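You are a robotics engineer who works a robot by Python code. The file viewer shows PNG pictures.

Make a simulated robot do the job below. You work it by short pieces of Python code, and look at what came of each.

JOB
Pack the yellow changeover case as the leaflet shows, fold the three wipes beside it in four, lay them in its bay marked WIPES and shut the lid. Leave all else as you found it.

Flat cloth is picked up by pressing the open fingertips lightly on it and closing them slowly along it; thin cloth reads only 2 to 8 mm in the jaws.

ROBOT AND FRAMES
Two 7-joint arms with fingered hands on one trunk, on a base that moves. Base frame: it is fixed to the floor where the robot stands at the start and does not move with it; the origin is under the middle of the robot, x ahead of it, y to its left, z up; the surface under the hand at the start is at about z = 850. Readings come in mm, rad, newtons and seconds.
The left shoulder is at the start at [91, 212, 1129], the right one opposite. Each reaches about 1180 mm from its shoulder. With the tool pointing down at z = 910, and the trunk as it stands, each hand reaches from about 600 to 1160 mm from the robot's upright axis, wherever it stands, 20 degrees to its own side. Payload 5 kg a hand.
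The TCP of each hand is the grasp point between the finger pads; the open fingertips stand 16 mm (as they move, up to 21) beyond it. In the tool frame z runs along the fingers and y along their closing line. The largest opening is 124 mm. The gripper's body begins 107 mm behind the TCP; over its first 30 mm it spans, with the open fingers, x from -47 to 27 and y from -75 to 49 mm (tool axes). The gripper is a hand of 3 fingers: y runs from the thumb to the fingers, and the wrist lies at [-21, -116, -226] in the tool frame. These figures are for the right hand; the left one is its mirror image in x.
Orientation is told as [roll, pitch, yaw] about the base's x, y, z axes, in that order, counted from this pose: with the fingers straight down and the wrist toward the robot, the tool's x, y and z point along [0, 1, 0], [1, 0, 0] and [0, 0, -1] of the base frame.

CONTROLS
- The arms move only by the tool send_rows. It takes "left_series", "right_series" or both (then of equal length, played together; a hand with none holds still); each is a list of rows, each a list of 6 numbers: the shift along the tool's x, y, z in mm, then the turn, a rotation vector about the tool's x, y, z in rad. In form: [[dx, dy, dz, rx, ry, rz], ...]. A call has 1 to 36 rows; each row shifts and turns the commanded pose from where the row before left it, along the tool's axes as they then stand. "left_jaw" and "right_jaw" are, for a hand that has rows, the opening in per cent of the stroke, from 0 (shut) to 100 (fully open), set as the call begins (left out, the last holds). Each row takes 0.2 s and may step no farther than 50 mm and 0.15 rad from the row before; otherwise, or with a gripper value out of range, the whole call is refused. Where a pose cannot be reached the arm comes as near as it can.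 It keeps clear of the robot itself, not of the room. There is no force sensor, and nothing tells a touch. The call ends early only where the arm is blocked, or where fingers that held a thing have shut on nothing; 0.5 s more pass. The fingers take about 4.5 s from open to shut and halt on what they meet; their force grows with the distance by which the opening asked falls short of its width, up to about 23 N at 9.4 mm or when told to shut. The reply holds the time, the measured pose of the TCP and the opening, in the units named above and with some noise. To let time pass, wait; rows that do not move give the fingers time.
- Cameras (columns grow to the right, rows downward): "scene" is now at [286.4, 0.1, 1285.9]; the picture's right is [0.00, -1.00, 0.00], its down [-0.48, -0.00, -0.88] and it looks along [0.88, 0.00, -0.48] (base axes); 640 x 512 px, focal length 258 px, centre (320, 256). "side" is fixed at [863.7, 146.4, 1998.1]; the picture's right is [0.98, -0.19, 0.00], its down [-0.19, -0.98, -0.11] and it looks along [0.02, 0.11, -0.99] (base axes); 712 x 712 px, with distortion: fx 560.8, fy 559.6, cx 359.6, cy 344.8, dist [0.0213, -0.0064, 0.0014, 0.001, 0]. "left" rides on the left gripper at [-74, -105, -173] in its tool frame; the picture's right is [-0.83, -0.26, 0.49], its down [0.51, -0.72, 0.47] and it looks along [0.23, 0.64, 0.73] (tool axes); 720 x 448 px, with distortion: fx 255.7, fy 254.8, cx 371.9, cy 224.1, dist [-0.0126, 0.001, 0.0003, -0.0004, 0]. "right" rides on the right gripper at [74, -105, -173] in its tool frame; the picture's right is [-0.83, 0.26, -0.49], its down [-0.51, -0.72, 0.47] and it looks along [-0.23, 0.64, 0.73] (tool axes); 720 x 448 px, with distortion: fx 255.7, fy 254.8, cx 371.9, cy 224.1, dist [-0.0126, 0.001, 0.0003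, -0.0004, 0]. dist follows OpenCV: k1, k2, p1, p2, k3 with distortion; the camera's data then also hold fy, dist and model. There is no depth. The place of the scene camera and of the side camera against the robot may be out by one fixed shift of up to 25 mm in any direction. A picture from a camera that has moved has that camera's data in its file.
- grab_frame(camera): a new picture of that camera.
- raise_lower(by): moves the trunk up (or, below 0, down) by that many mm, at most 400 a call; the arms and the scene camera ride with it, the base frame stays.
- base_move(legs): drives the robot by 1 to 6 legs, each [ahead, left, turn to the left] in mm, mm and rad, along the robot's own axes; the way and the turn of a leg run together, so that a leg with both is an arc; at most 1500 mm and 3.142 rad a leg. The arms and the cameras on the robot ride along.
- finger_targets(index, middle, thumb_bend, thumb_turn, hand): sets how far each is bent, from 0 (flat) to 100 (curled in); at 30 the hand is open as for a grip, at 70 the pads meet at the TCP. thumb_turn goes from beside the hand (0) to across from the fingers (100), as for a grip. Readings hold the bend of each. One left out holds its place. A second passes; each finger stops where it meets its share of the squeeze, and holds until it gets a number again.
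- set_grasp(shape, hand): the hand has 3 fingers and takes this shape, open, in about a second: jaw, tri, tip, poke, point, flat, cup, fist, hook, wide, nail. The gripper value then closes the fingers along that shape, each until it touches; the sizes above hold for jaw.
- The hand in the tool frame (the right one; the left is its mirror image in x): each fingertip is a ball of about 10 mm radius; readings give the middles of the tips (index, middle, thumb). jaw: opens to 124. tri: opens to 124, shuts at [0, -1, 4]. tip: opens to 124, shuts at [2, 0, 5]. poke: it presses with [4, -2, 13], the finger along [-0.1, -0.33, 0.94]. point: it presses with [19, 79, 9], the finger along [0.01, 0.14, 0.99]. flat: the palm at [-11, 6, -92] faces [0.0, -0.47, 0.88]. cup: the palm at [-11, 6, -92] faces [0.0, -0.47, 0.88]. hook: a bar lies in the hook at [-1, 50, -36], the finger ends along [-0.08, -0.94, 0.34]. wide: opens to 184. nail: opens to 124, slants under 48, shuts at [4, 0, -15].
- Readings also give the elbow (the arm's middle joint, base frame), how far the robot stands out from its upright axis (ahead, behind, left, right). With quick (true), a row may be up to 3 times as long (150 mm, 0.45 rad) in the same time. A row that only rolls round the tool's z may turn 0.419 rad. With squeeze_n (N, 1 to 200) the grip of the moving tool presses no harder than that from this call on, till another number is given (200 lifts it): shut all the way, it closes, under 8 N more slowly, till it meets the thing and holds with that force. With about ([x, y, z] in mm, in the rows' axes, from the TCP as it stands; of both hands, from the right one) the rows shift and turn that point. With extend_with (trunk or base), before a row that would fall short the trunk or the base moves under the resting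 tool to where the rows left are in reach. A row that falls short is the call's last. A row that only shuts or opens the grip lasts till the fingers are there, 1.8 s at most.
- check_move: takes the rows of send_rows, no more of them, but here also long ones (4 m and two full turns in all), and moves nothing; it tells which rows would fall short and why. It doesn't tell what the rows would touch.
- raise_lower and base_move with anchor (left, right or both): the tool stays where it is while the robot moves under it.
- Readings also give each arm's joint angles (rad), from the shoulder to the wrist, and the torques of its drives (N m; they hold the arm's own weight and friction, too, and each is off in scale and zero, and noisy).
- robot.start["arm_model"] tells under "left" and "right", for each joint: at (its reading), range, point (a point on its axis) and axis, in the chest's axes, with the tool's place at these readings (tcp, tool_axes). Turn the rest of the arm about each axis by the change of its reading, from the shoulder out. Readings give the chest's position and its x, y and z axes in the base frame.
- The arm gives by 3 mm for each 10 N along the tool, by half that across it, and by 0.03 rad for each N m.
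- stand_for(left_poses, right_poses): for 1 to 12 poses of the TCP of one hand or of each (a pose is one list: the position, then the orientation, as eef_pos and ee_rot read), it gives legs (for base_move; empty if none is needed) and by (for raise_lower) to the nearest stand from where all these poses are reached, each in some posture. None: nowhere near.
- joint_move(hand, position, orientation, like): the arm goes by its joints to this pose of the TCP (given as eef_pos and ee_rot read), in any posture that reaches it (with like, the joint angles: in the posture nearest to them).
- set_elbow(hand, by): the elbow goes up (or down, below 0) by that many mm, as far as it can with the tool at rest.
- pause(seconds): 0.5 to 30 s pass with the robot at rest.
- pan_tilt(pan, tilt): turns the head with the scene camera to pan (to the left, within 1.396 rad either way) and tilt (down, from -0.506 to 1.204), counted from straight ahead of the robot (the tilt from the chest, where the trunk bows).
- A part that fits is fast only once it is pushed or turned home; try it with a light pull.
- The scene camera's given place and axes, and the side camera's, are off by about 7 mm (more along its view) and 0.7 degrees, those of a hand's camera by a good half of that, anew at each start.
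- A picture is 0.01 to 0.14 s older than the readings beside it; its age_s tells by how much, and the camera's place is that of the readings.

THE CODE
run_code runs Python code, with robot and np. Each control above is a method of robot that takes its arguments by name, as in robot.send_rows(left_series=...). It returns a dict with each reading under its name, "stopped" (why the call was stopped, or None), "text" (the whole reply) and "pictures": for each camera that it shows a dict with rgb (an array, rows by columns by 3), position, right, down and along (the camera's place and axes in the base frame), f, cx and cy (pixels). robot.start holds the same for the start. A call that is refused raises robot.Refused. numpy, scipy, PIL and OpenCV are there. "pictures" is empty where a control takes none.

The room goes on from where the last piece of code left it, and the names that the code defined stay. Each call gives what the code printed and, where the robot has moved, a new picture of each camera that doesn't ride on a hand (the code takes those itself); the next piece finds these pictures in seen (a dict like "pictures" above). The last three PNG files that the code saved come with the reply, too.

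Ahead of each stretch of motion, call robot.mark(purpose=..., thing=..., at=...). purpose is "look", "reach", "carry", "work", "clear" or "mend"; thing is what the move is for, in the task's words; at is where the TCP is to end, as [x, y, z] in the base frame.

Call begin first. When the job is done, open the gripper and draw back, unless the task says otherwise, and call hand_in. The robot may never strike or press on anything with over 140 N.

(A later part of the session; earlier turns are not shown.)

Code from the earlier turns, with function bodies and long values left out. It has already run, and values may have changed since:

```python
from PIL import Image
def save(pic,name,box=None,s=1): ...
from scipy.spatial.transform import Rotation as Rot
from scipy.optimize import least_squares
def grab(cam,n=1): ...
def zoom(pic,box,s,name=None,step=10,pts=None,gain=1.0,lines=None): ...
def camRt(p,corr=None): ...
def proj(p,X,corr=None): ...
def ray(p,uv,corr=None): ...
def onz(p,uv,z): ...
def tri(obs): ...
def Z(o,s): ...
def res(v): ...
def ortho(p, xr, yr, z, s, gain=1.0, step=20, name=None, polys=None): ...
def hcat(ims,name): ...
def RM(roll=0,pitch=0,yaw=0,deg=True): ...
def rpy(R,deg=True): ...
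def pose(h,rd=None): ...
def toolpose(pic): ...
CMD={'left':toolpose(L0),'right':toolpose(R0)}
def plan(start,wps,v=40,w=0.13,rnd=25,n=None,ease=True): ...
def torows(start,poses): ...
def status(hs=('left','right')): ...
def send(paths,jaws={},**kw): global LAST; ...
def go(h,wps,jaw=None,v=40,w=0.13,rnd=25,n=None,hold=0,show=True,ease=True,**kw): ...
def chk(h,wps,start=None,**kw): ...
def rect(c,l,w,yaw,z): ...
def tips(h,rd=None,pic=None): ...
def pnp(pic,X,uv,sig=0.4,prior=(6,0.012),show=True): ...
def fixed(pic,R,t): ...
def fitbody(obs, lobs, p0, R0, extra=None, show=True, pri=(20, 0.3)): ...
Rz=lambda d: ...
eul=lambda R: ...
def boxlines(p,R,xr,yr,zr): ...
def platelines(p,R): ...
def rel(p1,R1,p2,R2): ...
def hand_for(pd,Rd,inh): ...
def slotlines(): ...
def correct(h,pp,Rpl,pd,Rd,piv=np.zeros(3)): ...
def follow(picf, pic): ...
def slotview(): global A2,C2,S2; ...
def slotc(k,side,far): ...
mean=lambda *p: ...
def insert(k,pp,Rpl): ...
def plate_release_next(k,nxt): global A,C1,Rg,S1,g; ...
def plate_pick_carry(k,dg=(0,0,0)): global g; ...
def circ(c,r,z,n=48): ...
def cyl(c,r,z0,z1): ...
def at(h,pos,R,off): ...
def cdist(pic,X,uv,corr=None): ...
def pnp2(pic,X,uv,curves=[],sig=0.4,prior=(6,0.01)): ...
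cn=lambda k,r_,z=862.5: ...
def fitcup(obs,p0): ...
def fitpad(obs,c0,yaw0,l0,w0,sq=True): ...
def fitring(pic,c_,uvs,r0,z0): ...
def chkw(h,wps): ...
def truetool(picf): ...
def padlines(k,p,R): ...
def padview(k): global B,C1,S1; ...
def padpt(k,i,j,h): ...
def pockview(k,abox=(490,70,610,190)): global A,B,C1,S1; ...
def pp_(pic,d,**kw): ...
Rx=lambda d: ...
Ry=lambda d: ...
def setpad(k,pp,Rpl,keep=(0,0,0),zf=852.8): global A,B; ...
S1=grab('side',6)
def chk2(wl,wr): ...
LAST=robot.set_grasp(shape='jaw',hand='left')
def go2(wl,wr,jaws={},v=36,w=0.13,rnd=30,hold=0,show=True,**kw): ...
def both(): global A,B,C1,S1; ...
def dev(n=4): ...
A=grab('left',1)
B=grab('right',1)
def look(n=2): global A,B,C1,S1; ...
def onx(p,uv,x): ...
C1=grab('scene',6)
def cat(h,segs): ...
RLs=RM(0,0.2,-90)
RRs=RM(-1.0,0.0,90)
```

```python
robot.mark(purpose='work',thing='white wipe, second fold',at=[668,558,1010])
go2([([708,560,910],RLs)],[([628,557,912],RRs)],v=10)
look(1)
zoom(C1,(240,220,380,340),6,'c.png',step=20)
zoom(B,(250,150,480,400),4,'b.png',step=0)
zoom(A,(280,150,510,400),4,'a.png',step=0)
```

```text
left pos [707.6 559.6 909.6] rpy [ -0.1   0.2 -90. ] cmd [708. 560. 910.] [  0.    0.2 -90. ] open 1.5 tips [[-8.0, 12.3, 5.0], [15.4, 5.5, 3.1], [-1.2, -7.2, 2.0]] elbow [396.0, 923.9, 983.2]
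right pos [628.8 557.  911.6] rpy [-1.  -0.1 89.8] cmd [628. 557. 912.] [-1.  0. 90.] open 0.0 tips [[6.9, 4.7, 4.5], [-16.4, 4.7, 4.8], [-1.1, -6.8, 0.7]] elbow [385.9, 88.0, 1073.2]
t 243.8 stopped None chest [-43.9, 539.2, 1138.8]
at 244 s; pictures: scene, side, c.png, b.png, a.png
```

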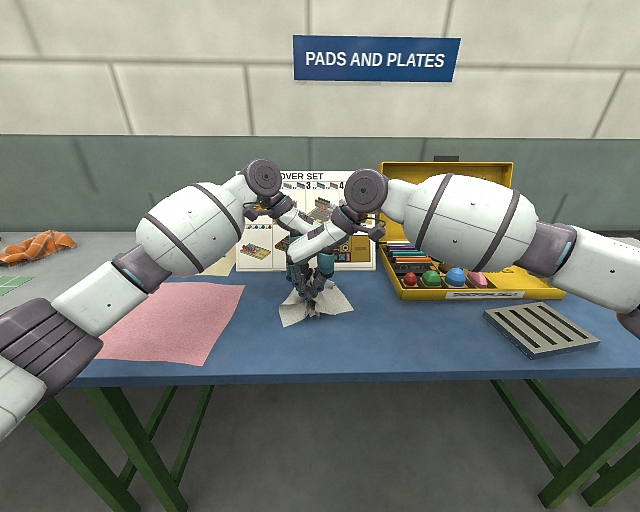

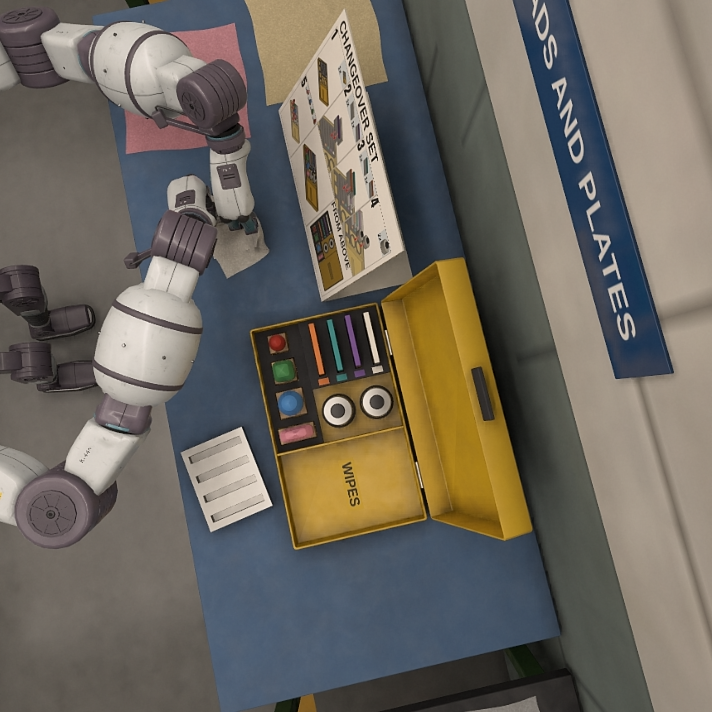

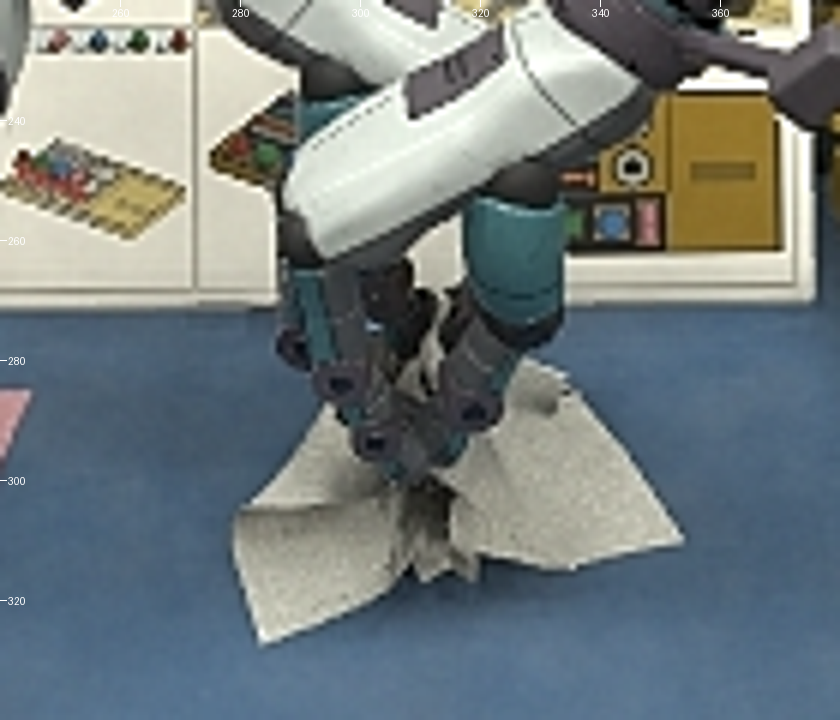

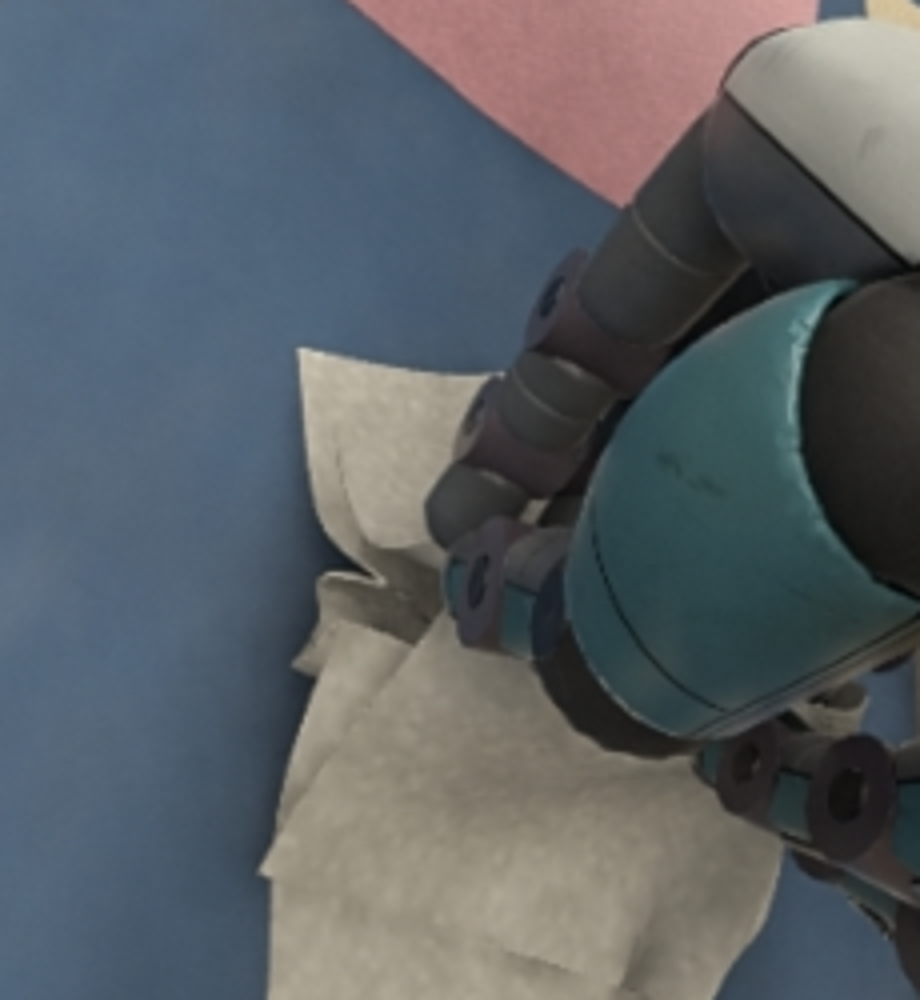

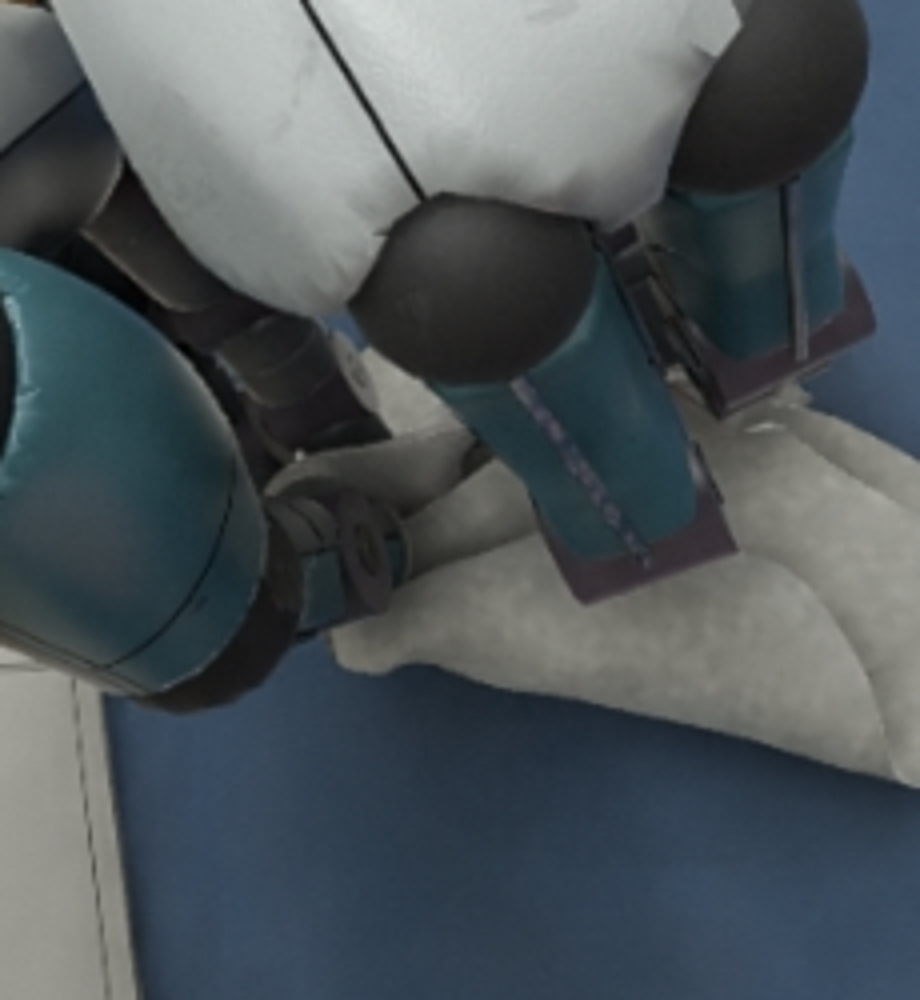

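```python
go2([([708,560,1030],RLs)],[([628,557,1032],RRs)],v=18)
look(2)
zoom(C1,(250,200,370,330),7,'c.png',step=20)
zoom(B,(220,150,480,420),3.6,'b.png',step=0)
zoom(A,(280,150,540,420),3.6,'a.png',step=0)
```

```text
left pos [ 707.4  559.7 1030.3] rpy [  0.    0.2 -90. ] cmd [ 708.  560. 1030.] [  0.    0.2 -90. ] open 1.5 tips [[-8.0, 12.3, 5.0], [15.4, 5.5, 3.1], [-1.2, -7.2, 2.0]] elbow [418.0, 911.0, 1048.1]
right pos [ 628.8  556.9 1031.5] rpy [-1.  -0.1 89.8] cmd [ 628.  557. 1032.] [-1.  0. 90.] open 0.0 tips [[6.9, 4.7, 4.5], [-16.4, 4.7, 4.8], [-0.8, -6.3, 0.5]] elbow [393.9, 98.0, 1134.0]
t 246.0 stopped None chest [-43.9, 539.2, 1138.6]
at 249 s; pictures: scene, side, c.png, b.png, a.png
```

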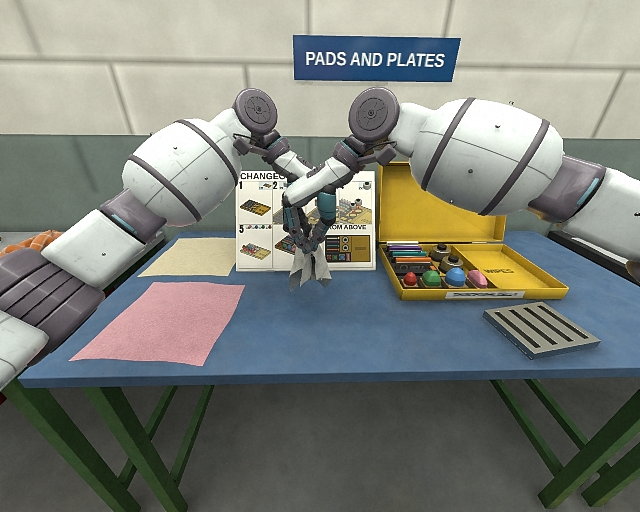

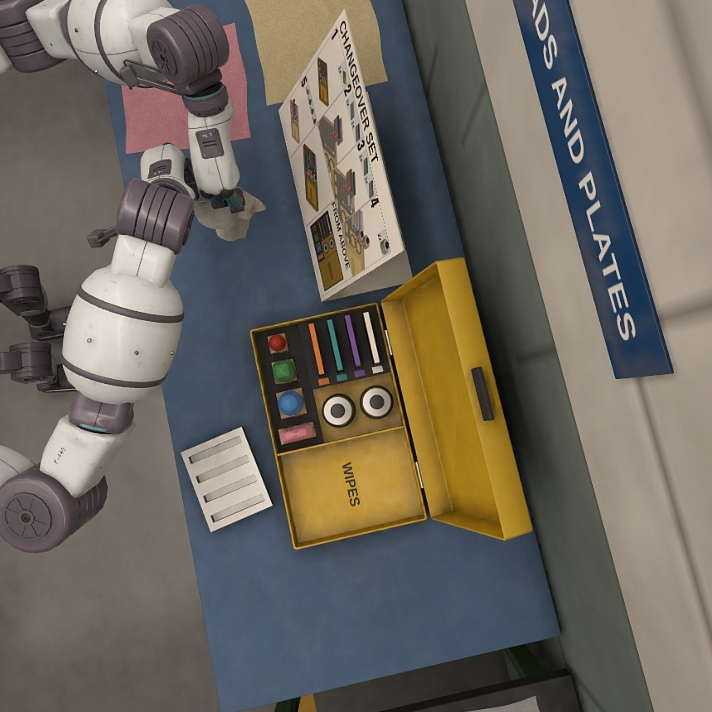

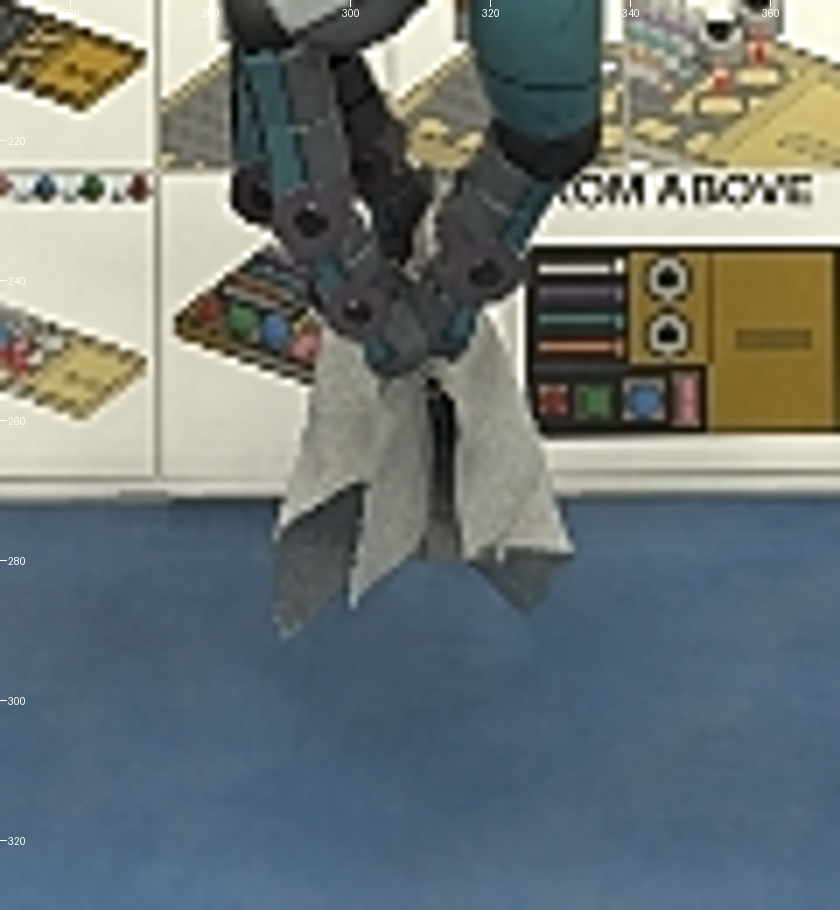

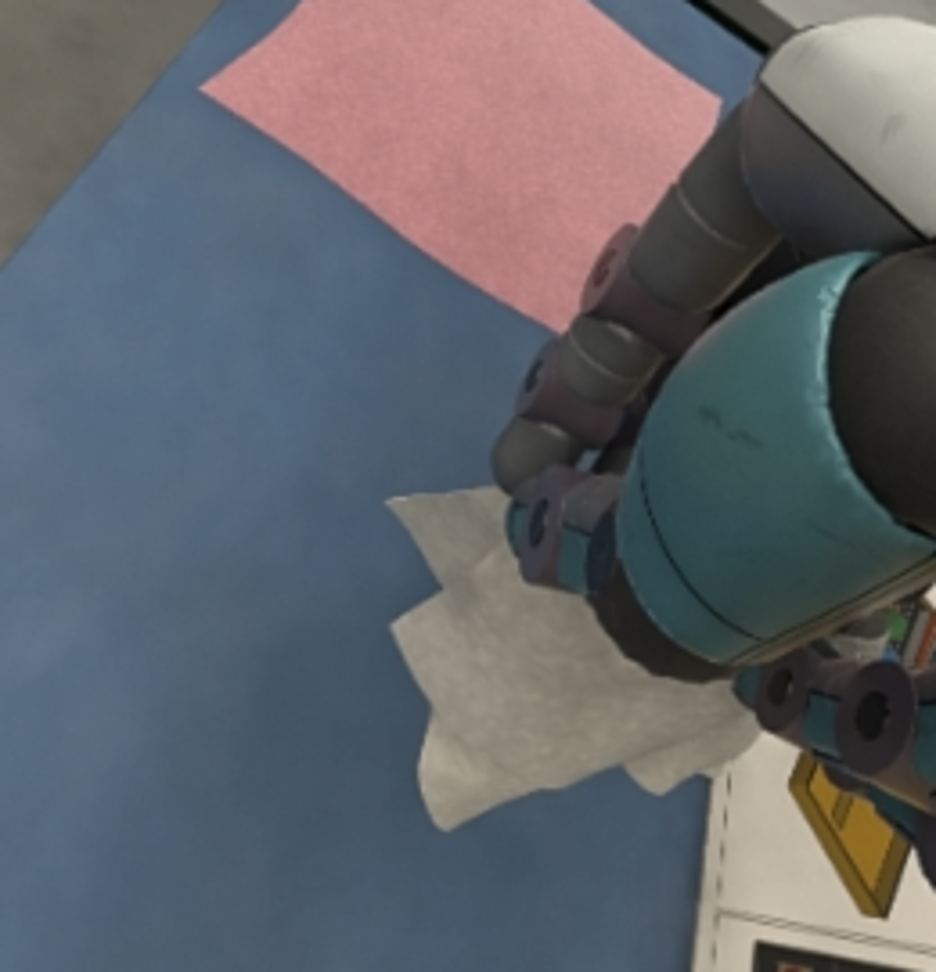

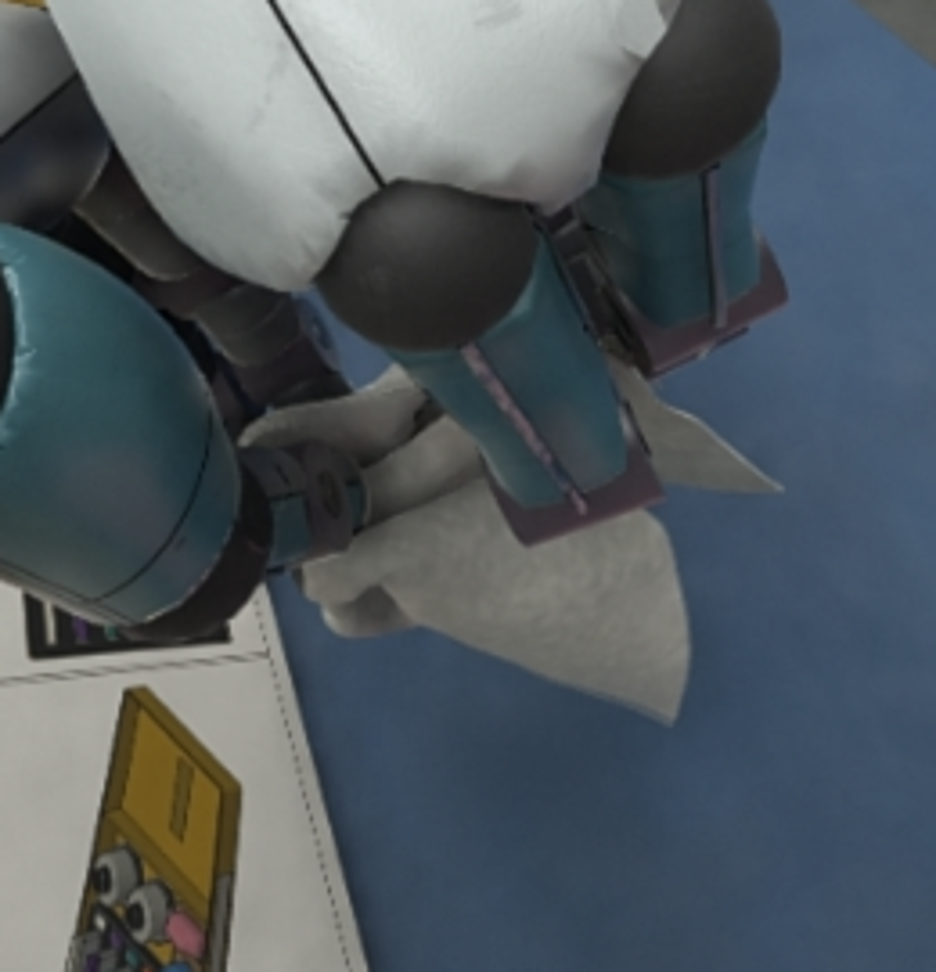

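```python
am=robot.start['arm_model']
print(LAST['chest position'],LAST['chest axes'],LAST['robot x, y, heading'],LAST['stands out'],LAST['trunk travel left (down, up)'])
def FK(h,q,chest=None):
    m=am[h]; P=np.array(m['point']);Ax=np.array(m['axis']);q0=np.array(m['at'])
    R=np.eye(3);t=np.zeros(3);pts=[]
    for i in range(7):
        pts.append(R@P[i]+t)
        Ri=Rot.from_rotvec(Ax[i]/np.linalg.norm(Ax[i])*(q[i]-q0[i])).as_matrix()
        t=t+R@(P[i]-Ri@P[i]); R=R@Ri
    p=R@np.array(m['tcp'])+t; Rt=R@np.array(m['tool_axes']).T
    cp,cR=chest if chest is not None else (np.array(LAST['chest position']),np.array(LAST['chest axes']).T)
    return cR@p+cp,cR@Rt,np.array(pts)@cR.T+cp
for h in ('left','right'):
    p,R,pts=FK(h,LAST[h+'_joint angles']); print(p,rpy(R),pose(h)[0],pts.round(0))
def IK(h,p,R,q0=None,chest=None,wq=8):
    q0=np.array(LAST[h+'_joint angles'] if q0 is None else q0); rg=np.array(am[h]['range'])
    def f(q):
        a,b,_=FK(h,q,chest); return np.r_[a-p,300*Rot.from_matrix(R.T@b).as_rotvec(),wq*0.2*(q-q0)]
    s=least_squares(f,np.clip(q0,rg[:,0]+.06,rg[:,1]-.06),bounds=(rg[:,0]+.05,rg[:,1]-.05))
    return s.x,np.linalg.norm(s.fun[:6])
```

```text
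[-43.9, 539.2, 1138.6] [[0.8279, 0.0024, -0.5609], [-0.0028, 1.0, 0.0], [0.5609, 0.0016, 0.8279]] [-119.9, 540.7, 0.006] [900.0, 290.0, 470.0, 530.0] [-319.0, 245.0]
[ 707.4  559.6 1030.9] [ -0.1   0.2 -90. ] [ 707.4  559.7 1030.3] [[ -28.  667. 1127.]
 [ -28.  751. 1127.]
 [ 101.  806. 1098.]
 [ 418.  911. 1048.]
 [ 536.  849. 1107.]
 [ 729.  674. 1257.]
 [ 729.  642. 1213.]]
[ 628.3  557.5 1031.1] [-1.1 -0.  89.9] [ 628.8  556.9 1031.5] [[ -27.  411. 1127.]
 [ -27.  328. 1127.]
 [  94.  250. 1126.]
 [ 394.   98. 1134.]
 [ 496.  195. 1173.]
 [ 645.  442. 1257.]
 [ 646.  475. 1213.]]
at 249 s; pictures: none, as the robot has not moved
```

```python
cR=np.array(LAST['chest axes']).T
def ch(bx,by,dz=0): return (np.array([bx+76,by-1.5,1138.6+dz]),cR)
def track(h,wps,chest,q=None,start=None,show=True):
    q=np.array(LAST[h+'_joint angles'] if q is None else q)
    st=start or FK(h,q,chest)[:2]
    for p,R in wps:
        for pp,RR_ in plan(st,[(p,R)],v=120,w=0.35,ease=False):
            q,e=IK(h,pp,RR_,q,chest)
        st=(np.array(p,float),R); pts=FK(h,q,chest)[2]
        if show: print(h,np.round(p),'err %.1f'%e,'q',np.round(q,2).tolist(),'elbow',pts[3].round(0),'wrist',pts[5].round(0))
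    return q
np.set_printoptions(precision=2,suppress=True)
c=ch(-330,540)
print('CCW')
track('left',[([560,680,1130],RM(0,0,-6)),([455,560,1130],RM(0,0,75)),([455,500,1110],RM(0,0,80)),([455,630,990],RM(0,0,80)),([455,500,875],RM(0,-25,80))],c)
track('right',[([560,440,1130],RM(0,0,6)),([690,560,1130],RM(0,0,90)),([690,500,1110],RM(0,0,90)),([690,630,990],RM(0,0,90)),([690,500,875],RM(0,-25,90))],c)
print('edge grip')
for pt in (-90,-70):
  track('left',[([430,620,950],RM(0,-30,-20)),([448,610,853],RM(0,pt,-20))],c)
  track('right',[([430,500,950],RM(0,-30,20)),([448,510,853],RM(0,pt,20))],c)
```

```text
CCW
left [ 560  680 1130] err 0.0 q [2.08, 0.55, -0.93, 1.5, 1.0, -1.66, 0.63] elbow [ 185.  976. 1114.] wrist [ 447.  713. 1355.]
left [ 455  560 1130] err 0.0 q [2.73, 0.23, -1.89, 1.43, 1.68, -1.96, 2.31] elbow [ 169.  829. 1370.] wrist [ 404.  454. 1356.]
left [ 455  500 1110] err 0.0 q [2.71, 0.1, -1.93, 1.31, 1.76, -1.96, 2.41] elbow [ 178.  764. 1366.] wrist [ 414.  390. 1336.]
left [455 630 990] err 0.0 q [2.64, 0.34, -2.04, 1.59, 1.63, -1.8, 2.48] elbow [ 180.  881. 1323.] wrist [ 414.  520. 1216.]
left [455 500 875] err 0.0 q [2.47, -0.16, -2.25, 1.27, 1.59, -1.96, 2.6] elbow [ 215.  647. 1246.] wrist [ 399.  307. 1031.]
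right [ 560  440 1130] err 0.0 q [2.42, 0.6, -1.47, 1.49, 1.3, -1.38, 0.81] elbow [ 165.   87. 1235.] wrist [ 447.  407. 1355.]
right [ 690  560 1130] err 45.8 q [2.37, -0.05, -1.09, 0.16, 1.76, -1.58, -1.27] elbow [ 226.  383. 1241.] wrist [ 653.  435. 1345.]
right [ 690  500 1110] err 38.3 q [2.35, 0.01, -1.01, 0.16, 1.67, -1.62, -1.32] elbow [ 231.  354. 1232.] wrist [ 662.  379. 1328.]
right [690 630 990] err 36.5 q [2.21, -0.13, -0.88, 0.16, 1.52, -1.45, -1.29] elbow [ 232.  419. 1171.] wrist [ 665.  505. 1212.]
right [690 500 875] err 23.5 q [2.0, 0.07, -0.56, 0.16, 1.64, -1.49, -1.6] elbow [ 240.  313. 1079.] wrist [ 681.  300. 1034.]
edge grip
left [430 620 950] err 0.0 q [1.31, 0.67, -0.63, 2.21, 0.44, -1.22, 0.64] elbow [  37. 1030.  852.] wrist [ 237.  713. 1087.]
left [448 610 853] err 0.0 q [0.63, 0.04, -0.13, 1.82, -0.38, 0.41, 0.53] elbow [-187.  765.  651.] wrist [243. 707. 737.]
right [430 500 950] err 0.0 q [1.74, 0.82, -1.17, 2.2, 0.4, -1.12, 1.08] elbow [ 88.   0. 994.] wrist [ 237.  407. 1087.]
right [448 510 853] err 0.0 q [1.16, 0.67, -1.15, 1.81, -1.71, -0.96, 2.3] elbow [-11.  56. 802.] wrist [243. 413. 737.]
left [430 620 950] err 0.0 q [1.31, 0.67, -0.63, 2.21, 0.44, -1.22, 0.64] elbow [  37. 1030.  852.] wrist [ 237.  713. 1087.]
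left [448 610 853] err 0.0 q [0.69, 0.32, -0.32, 2.02, -0.36, -0.15, 0.68] elbow [-162.  888.  674.] wrist [219. 716. 821.]
right [430 500 950] err 0.0 q [1.74, 0.82, -1.17, 2.2, 0.4, -1.12, 1.08] elbow [ 88.   0. 994.] wrist [ 237.  407. 1087.]
right [448 510 853] err 0.0 q [1.16, 0.73, -1.05, 2.01, -1.11, -0.74, 1.82] elbow [-20.  31. 818.] wrist [219. 404. 821.]
at 249 s; pictures: none, as the robot has not moved
```

```python
wl=[([712,640,1075],RM(0,0,-80)),([660,760,1070],RM(-45,0,-30)),([600,740,1030],RM(-100,0,0))]
wr=[([620,545,1100],RM(0,0,85)),([600,520,1290],RM(0,-15,50))]
track('left',wl+[([600,520,1010],RM(-110,0,0))],None);track('right',wr,None)
r=chk2(wl,wr[:1]+wr)
```

```text
left [ 712  640 1075] err 0.0 q [1.97, 0.51, -0.81, 1.36, 1.62, -1.64, -0.59] elbow [ 398.  964. 1067.] wrist [ 713.  758. 1300.]
left [ 660  760 1070] err 0.0 q [1.68, 0.84, -0.61, 1.53, 1.86, -1.4, 0.31] elbow [ 281. 1095.  998.] wrist [ 647.  969. 1214.]
left [ 600  740 1030] err 0.0 q [0.87, 0.86, -0.19, 1.96, 2.16, -0.51, 0.6] elbow [  91. 1111.  833.] wrist [484. 958. 970.]
left [ 600  520 1010] err 0.0 q [1.13, 0.69, -0.74, 2.01, 1.93, -0.02, 0.76] elbow [ 189. 1038.  810.] wrist [484. 725. 913.]
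right [ 620  545 1100] err 0.0 q [2.24, 0.59, -1.26, 1.6, 1.92, -1.34, -0.43] elbow [ 389.   91. 1170.] wrist [ 631.  428. 1325.]
right [ 600  520 1290] err 0.0 q [2.48, 0.73, -1.21, 1.77, 1.69, -1.19, 0.29] elbow [ 331.   35. 1256.] wrist [ 507.  376. 1478.]
every row is in reach
left fingertips at the last pose, as now bent (base frame): [[612.0, 736.0, 1039.0], [606.0, 734.0, 1016.0], [593.0, 738.0, 1032.0]]
right fingertips at the last pose, as now bent (base frame): [[599.0, 529.0, 1287.0], [616.0, 514.0, 1285.0], [598.0, 515.0, 1287.0]]
at 249 s; pictures: scene, side
```

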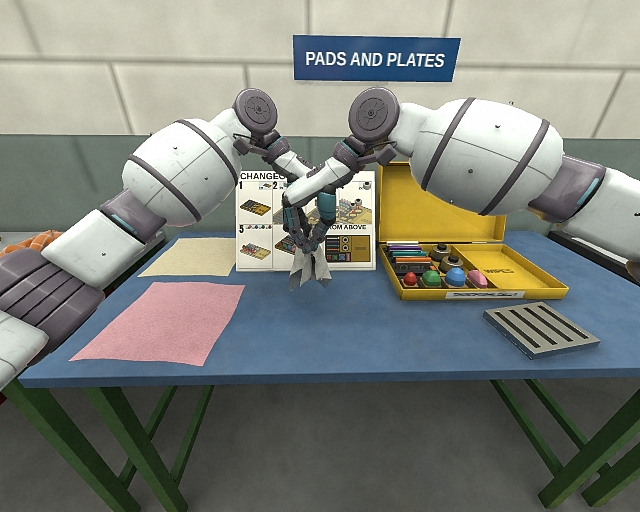

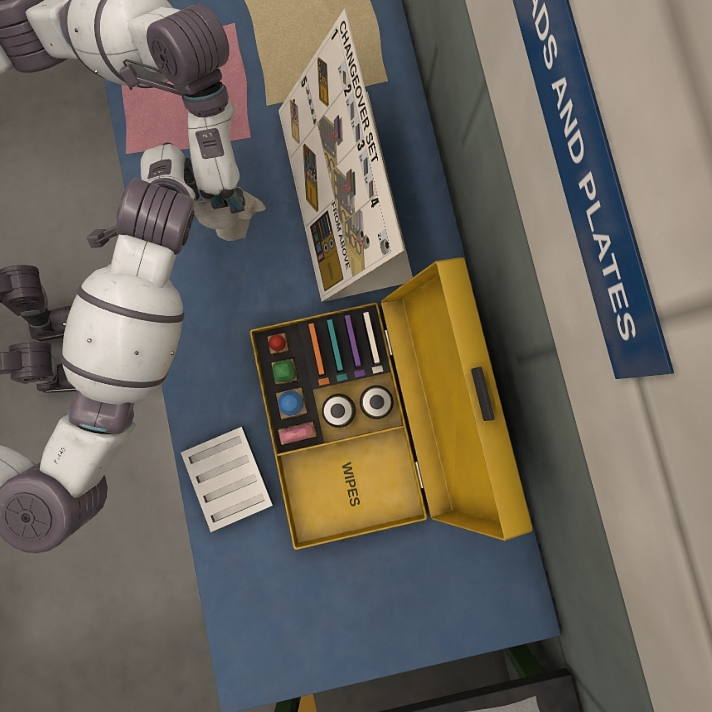

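```python
robot.mark(purpose='mend',thing='white wipe, spread it again',at=[600,520,1310])
send({'left':[CMD['left']]*5},{'left':45})
wl=[([716,640,1075],RM(0,0,-82)),([670,770,1090],RM(-45,0,-30)),([610,750,1050],RM(-90,0,0))]
wr=[([622,550,1090],RM(0,0,88)),([600,520,1310],RM(0,-15,50))]
go2(wl,wr,v=28,w=0.12)
LAST=robot.pause(seconds=0.7)
look(2)
zoom(C1,(260,90,390,290),5,'c.png',step=20)
Image.fromarray(A['rgb']).resize((1080,672)).save('a.png');Image.fromarray(B['rgb']).resize((1080,672)).save('b.png')
```

```text
left pos [ 609.7  750.1 1050.1] rpy [-90.01   0.     0.4 ] cmd [ 610.  750. 1050.] [-90.   0.   0.] open 54.1 tips [[-8.0, 36.8, 4.7], [14.8, 38.6, 4.7], [0.5, -38.4, 4.2]] elbow [107.1, 1150.1, 896.9]
right pos [ 600.4  519.6 1309.4] rpy [  0.23 -15.07  49.9 ] cmd [ 600.  520. 1310.] [  0. -15.  50.] open 0.0 tips [[5.8, 4.1, 4.0], [-15.6, 3.6, 4.0], [-1.9, -7.0, 0.8]] elbow [332.0, 39.9, 1265.1]
t 256.3 stopped None chest [-43.8, 539.3, 1138.5]
at 258 s; pictures: scene, side, c.png, a.png, b.png
```

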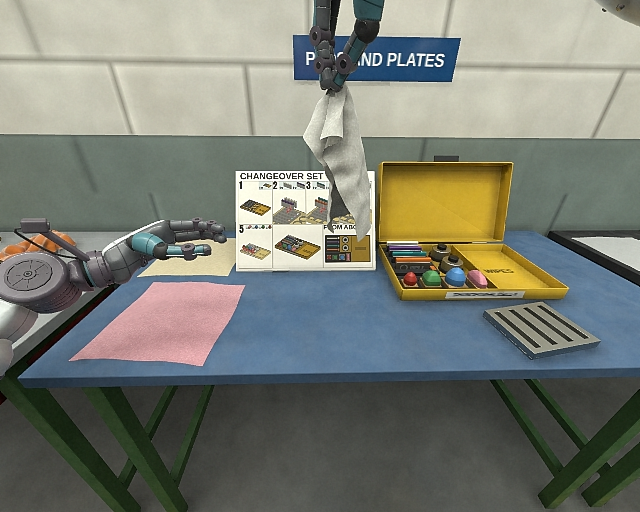

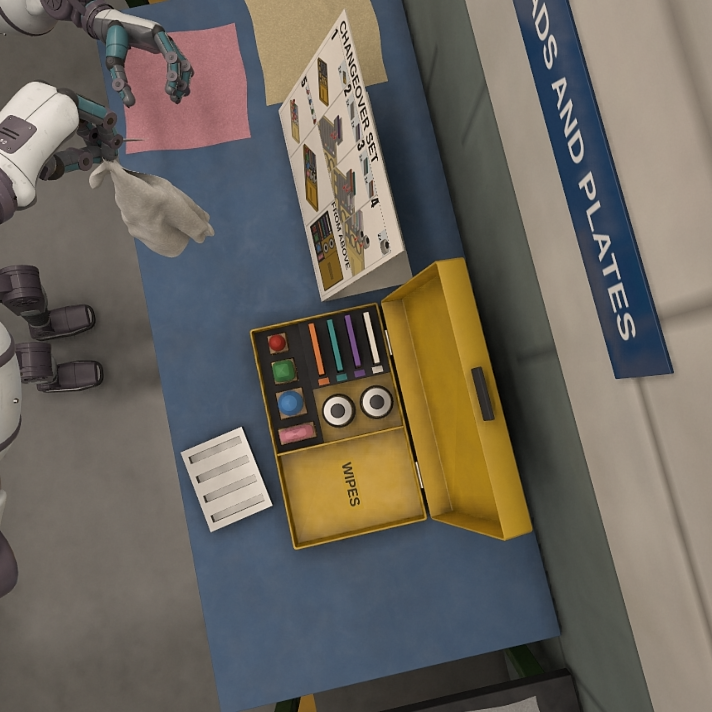

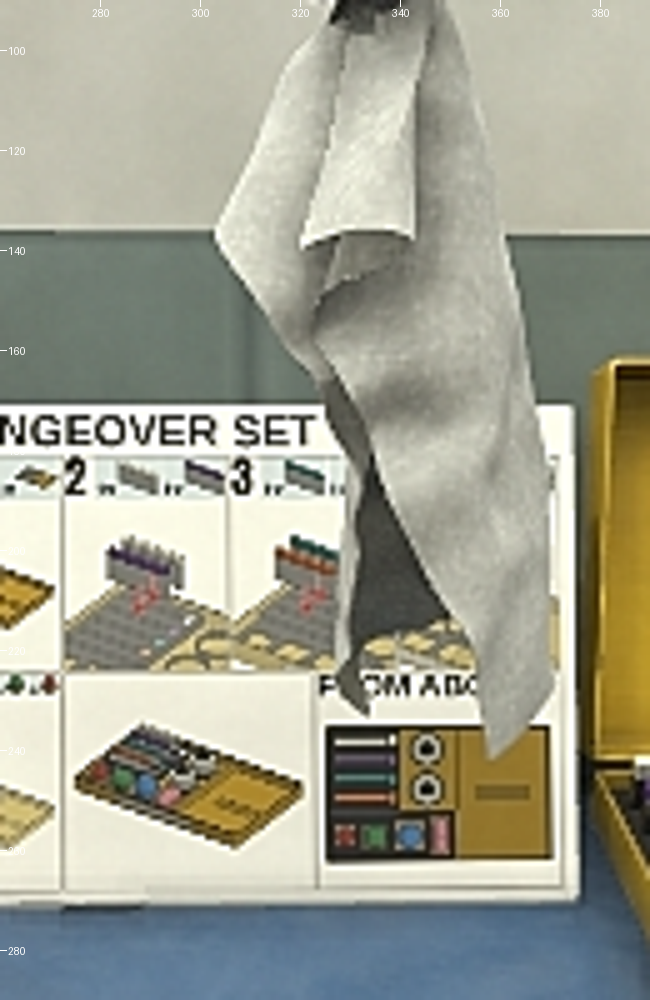

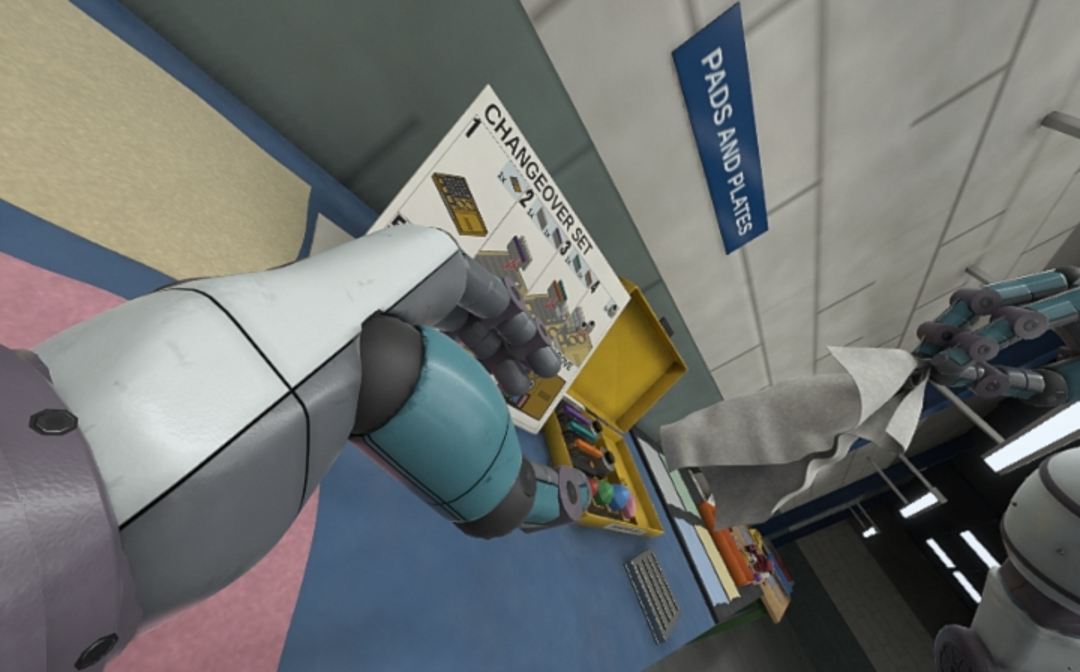

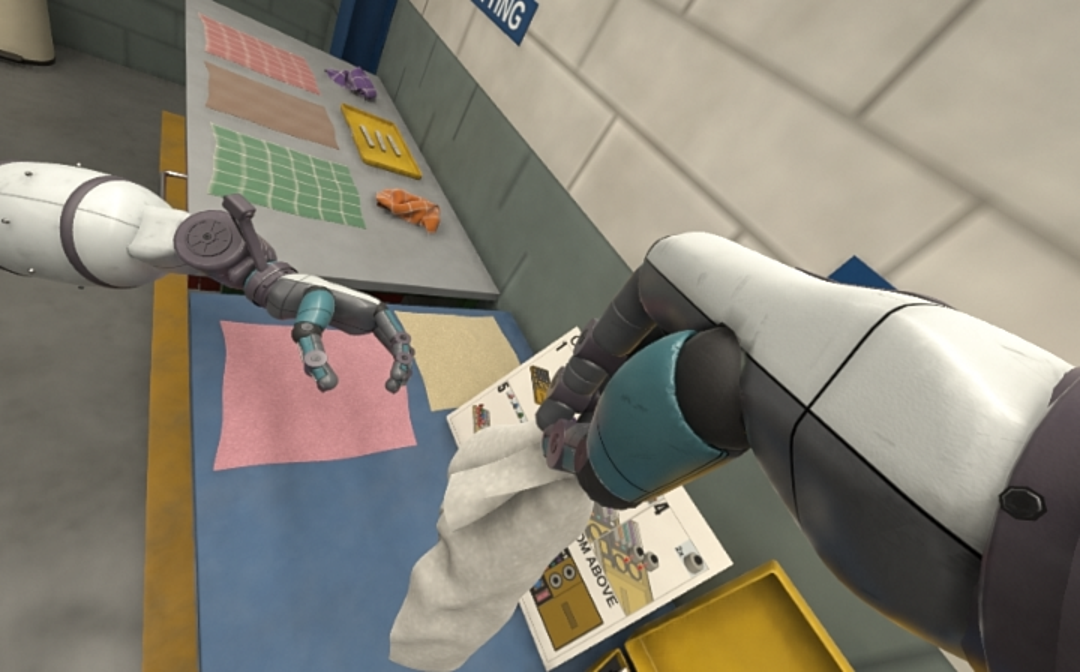

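```python
look(3)
i1=zoom(C1,(310,190,385,255),8,step=10)
i2=zoom(A,(425,240,545,370),5,step=10,gain=1.2)
hcat([i1,i2],'a.png')
i3=zoom(S1,(120,170,230,270),6,step=10,gain=1.2)
i4=zoom(B,(245,320,385,448),4.5,step=10)
hcat([i3,i4],'b.png')
X=tri([(C1,(333.5,233.5)),(A,(447,312))]);print(X,[proj(p,X) for p in (C1,A,B,S1)])
X=tri([(C1,(358,242)),(A,(478,352))]);print(X,[proj(p,X) for p in (C1,A,B,S1)])
```

```text
[ 631.75  509.59 1056.61] [array([333.53, 232.67]), array([446.57, 312.48]), array([296.05, 382.61]), array([188.18, 223.87])]
[ 571.73  468.17 1066.49] [array([358.04, 241.34]), array([477.63, 352.42]), array([262.18, 438.21]), array([155. , 251.9])]
at 258 s; pictures: a.png, b.png
```

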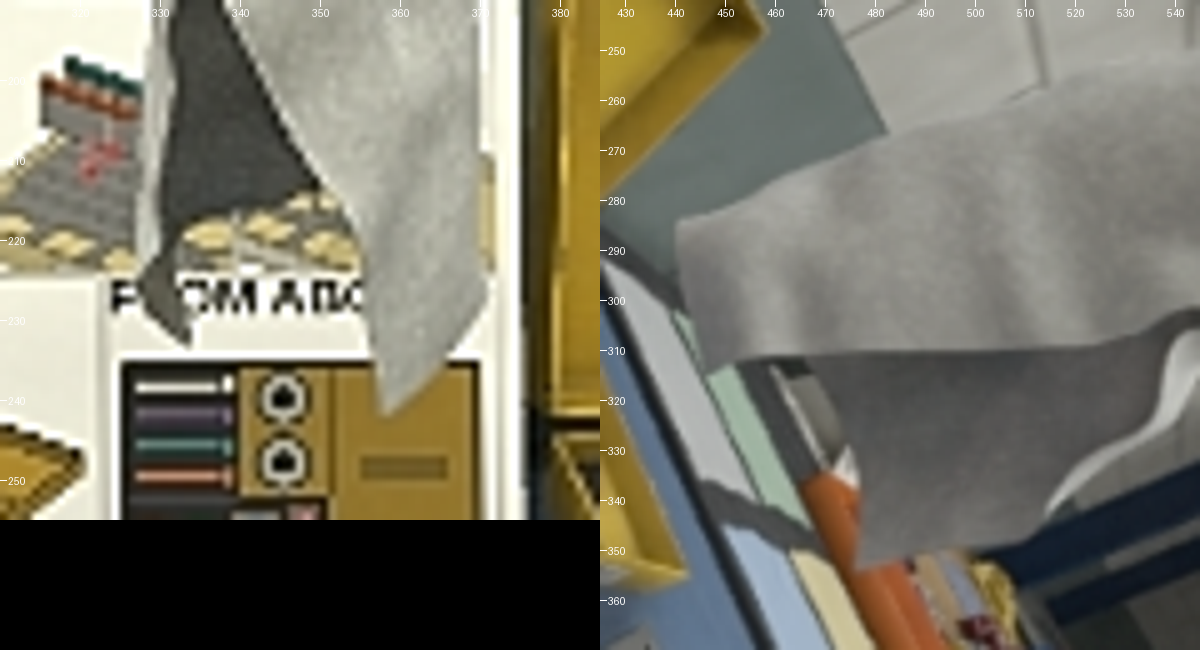

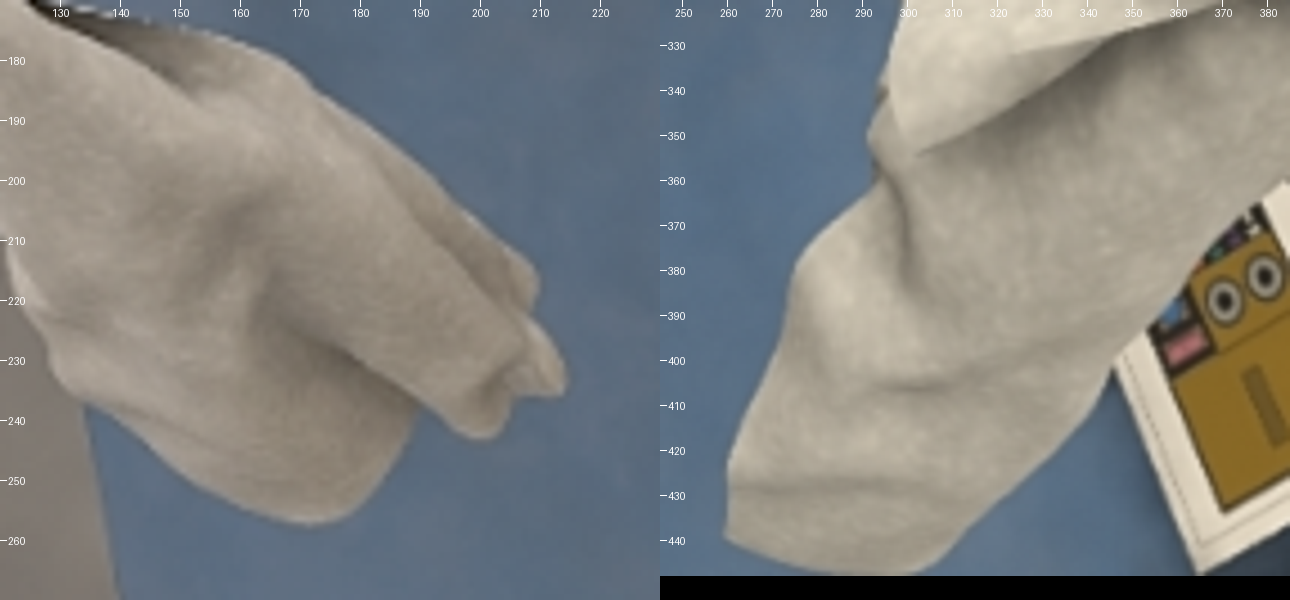

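```python
Rg=RM(-100,0,37)
Pg=np.array([572,468,1066.])+Rg[:,2]*10+np.array([0,0,27])
wl=[(Pg-Rg[:,2]*150+[0,0,-5],RM(-97,0,28)),(Pg-Rg[:,2]*65,Rg)]
track('left',wl+[(Pg,Rg)],None)
r=chkw('left',wl+[(Pg,Rg)])
```

```text
left [ 489.  578. 1064.] err 37.3 q [0.7, 0.28, -0.22, 2.46, 0.34, -0.74, 1.73] elbow [ 55. 876. 672.] wrist [321. 725. 992.]
left [ 539.  511. 1083.] err 0.0 q [0.75, -0.07, -0.37, 2.44, -0.13, -0.9, 1.74] elbow [ 77. 707. 661.] wrist [ 316.  616. 1023.]
left [ 578.  460. 1095.] err 0.0 q [0.82, -0.16, -0.42, 2.32, -0.21, -0.88, 1.73] elbow [110. 660. 677.] wrist [ 354.  565. 1035.]
left hand would fall short: row 1, 2 (row 1: joint 4 at its end (1 is at the shoulder); short by 28.0 mm and 0.07 rad; another posture of the arm reaches the last pose; with extend_with the robot looks for a place from which the rows are in reach)
at 258 s; pictures: scene, side
```

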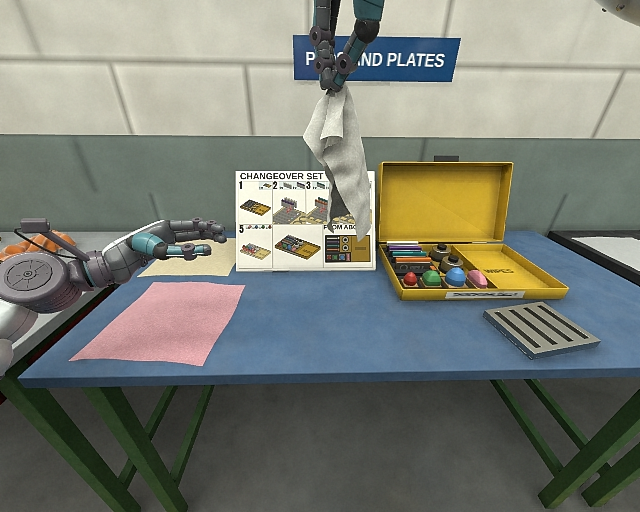

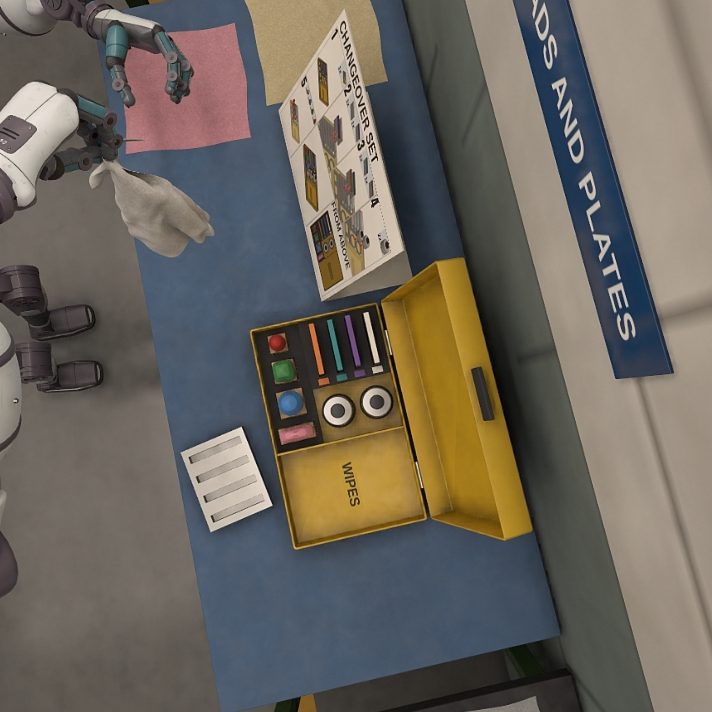

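```python
status()
robot.mark(purpose='mend',thing='white wipe, spread it again',at=[578,460,1095])
LAST=robot.base_move(legs=[[-140,0,0]],anchor='both')
print(LAST['stopped'],LAST['robot x, y, heading'])
for h in ('left','right'): CMD[h]=toolpose(grab(h,3))
status()
look(2)
i1=zoom(C1,(300,160,385,255),7,step=10)
i2=zoom(A,(425,240,545,370),5,step=10,gain=1.2)
hcat([i1,i2],'a.png')
r=chkw('left',wl+[(Pg,Rg)])
```

```text
left pos [ 609.6  749.7 1050.1] rpy [-90.01   0.     0.23] cmd [ 610.  750. 1050.] [-90.   0.   0.] open 54.1 tips [[-8.0, 36.8, 4.7], [14.8, 38.6, 4.7], [0.5, -38.4, 4.2]] elbow [108.0, 1149.2, 897.0]
right pos [ 600.3  519.5 1309.3] rpy [  0.23 -15.13  50.02] cmd [ 600.  520. 1310.] [  0. -15.  50.] open 0.0 tips [[5.8, 4.1, 4.0], [-15.6, 3.6, 4.0], [-1.9, -7.0, 0.8]] elbow [332.0, 39.9, 1265.1]
t 257.4 stopped None chest [-43.8, 539.3, 1138.5]
None [-256.5, 537.8, 0.001]
left pos [ 613.   749.2 1049. ] rpy [-90.01   0.     0.11] cmd [ 612.89  749.38 1049.3 ] [-90.    -0.16   0.2 ] open 54.1 tips [[-8.0, 36.8, 4.7], [14.8, 38.6, 4.7], [0.5, -38.4, 4.2]] elbow [90.0, 1076.2, 885.1]
right pos [ 604.6  520.  1308.8] rpy [  0.11 -15.3   49.68] cmd [ 604.57  520.19 1309.57] [  0.04 -15.42  49.74] open 0.0 tips [[5.8, 4.1, 4.0], [-15.6, 3.6, 4.0], [-1.9, -7.0, 0.8]] elbow [241.9, 110.0, 1264.1]
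t 260.9 stopped None chest [-180.3, 539.1, 1139.7]
every row is in reach
at 261 s; pictures: scene, side, a.png
```

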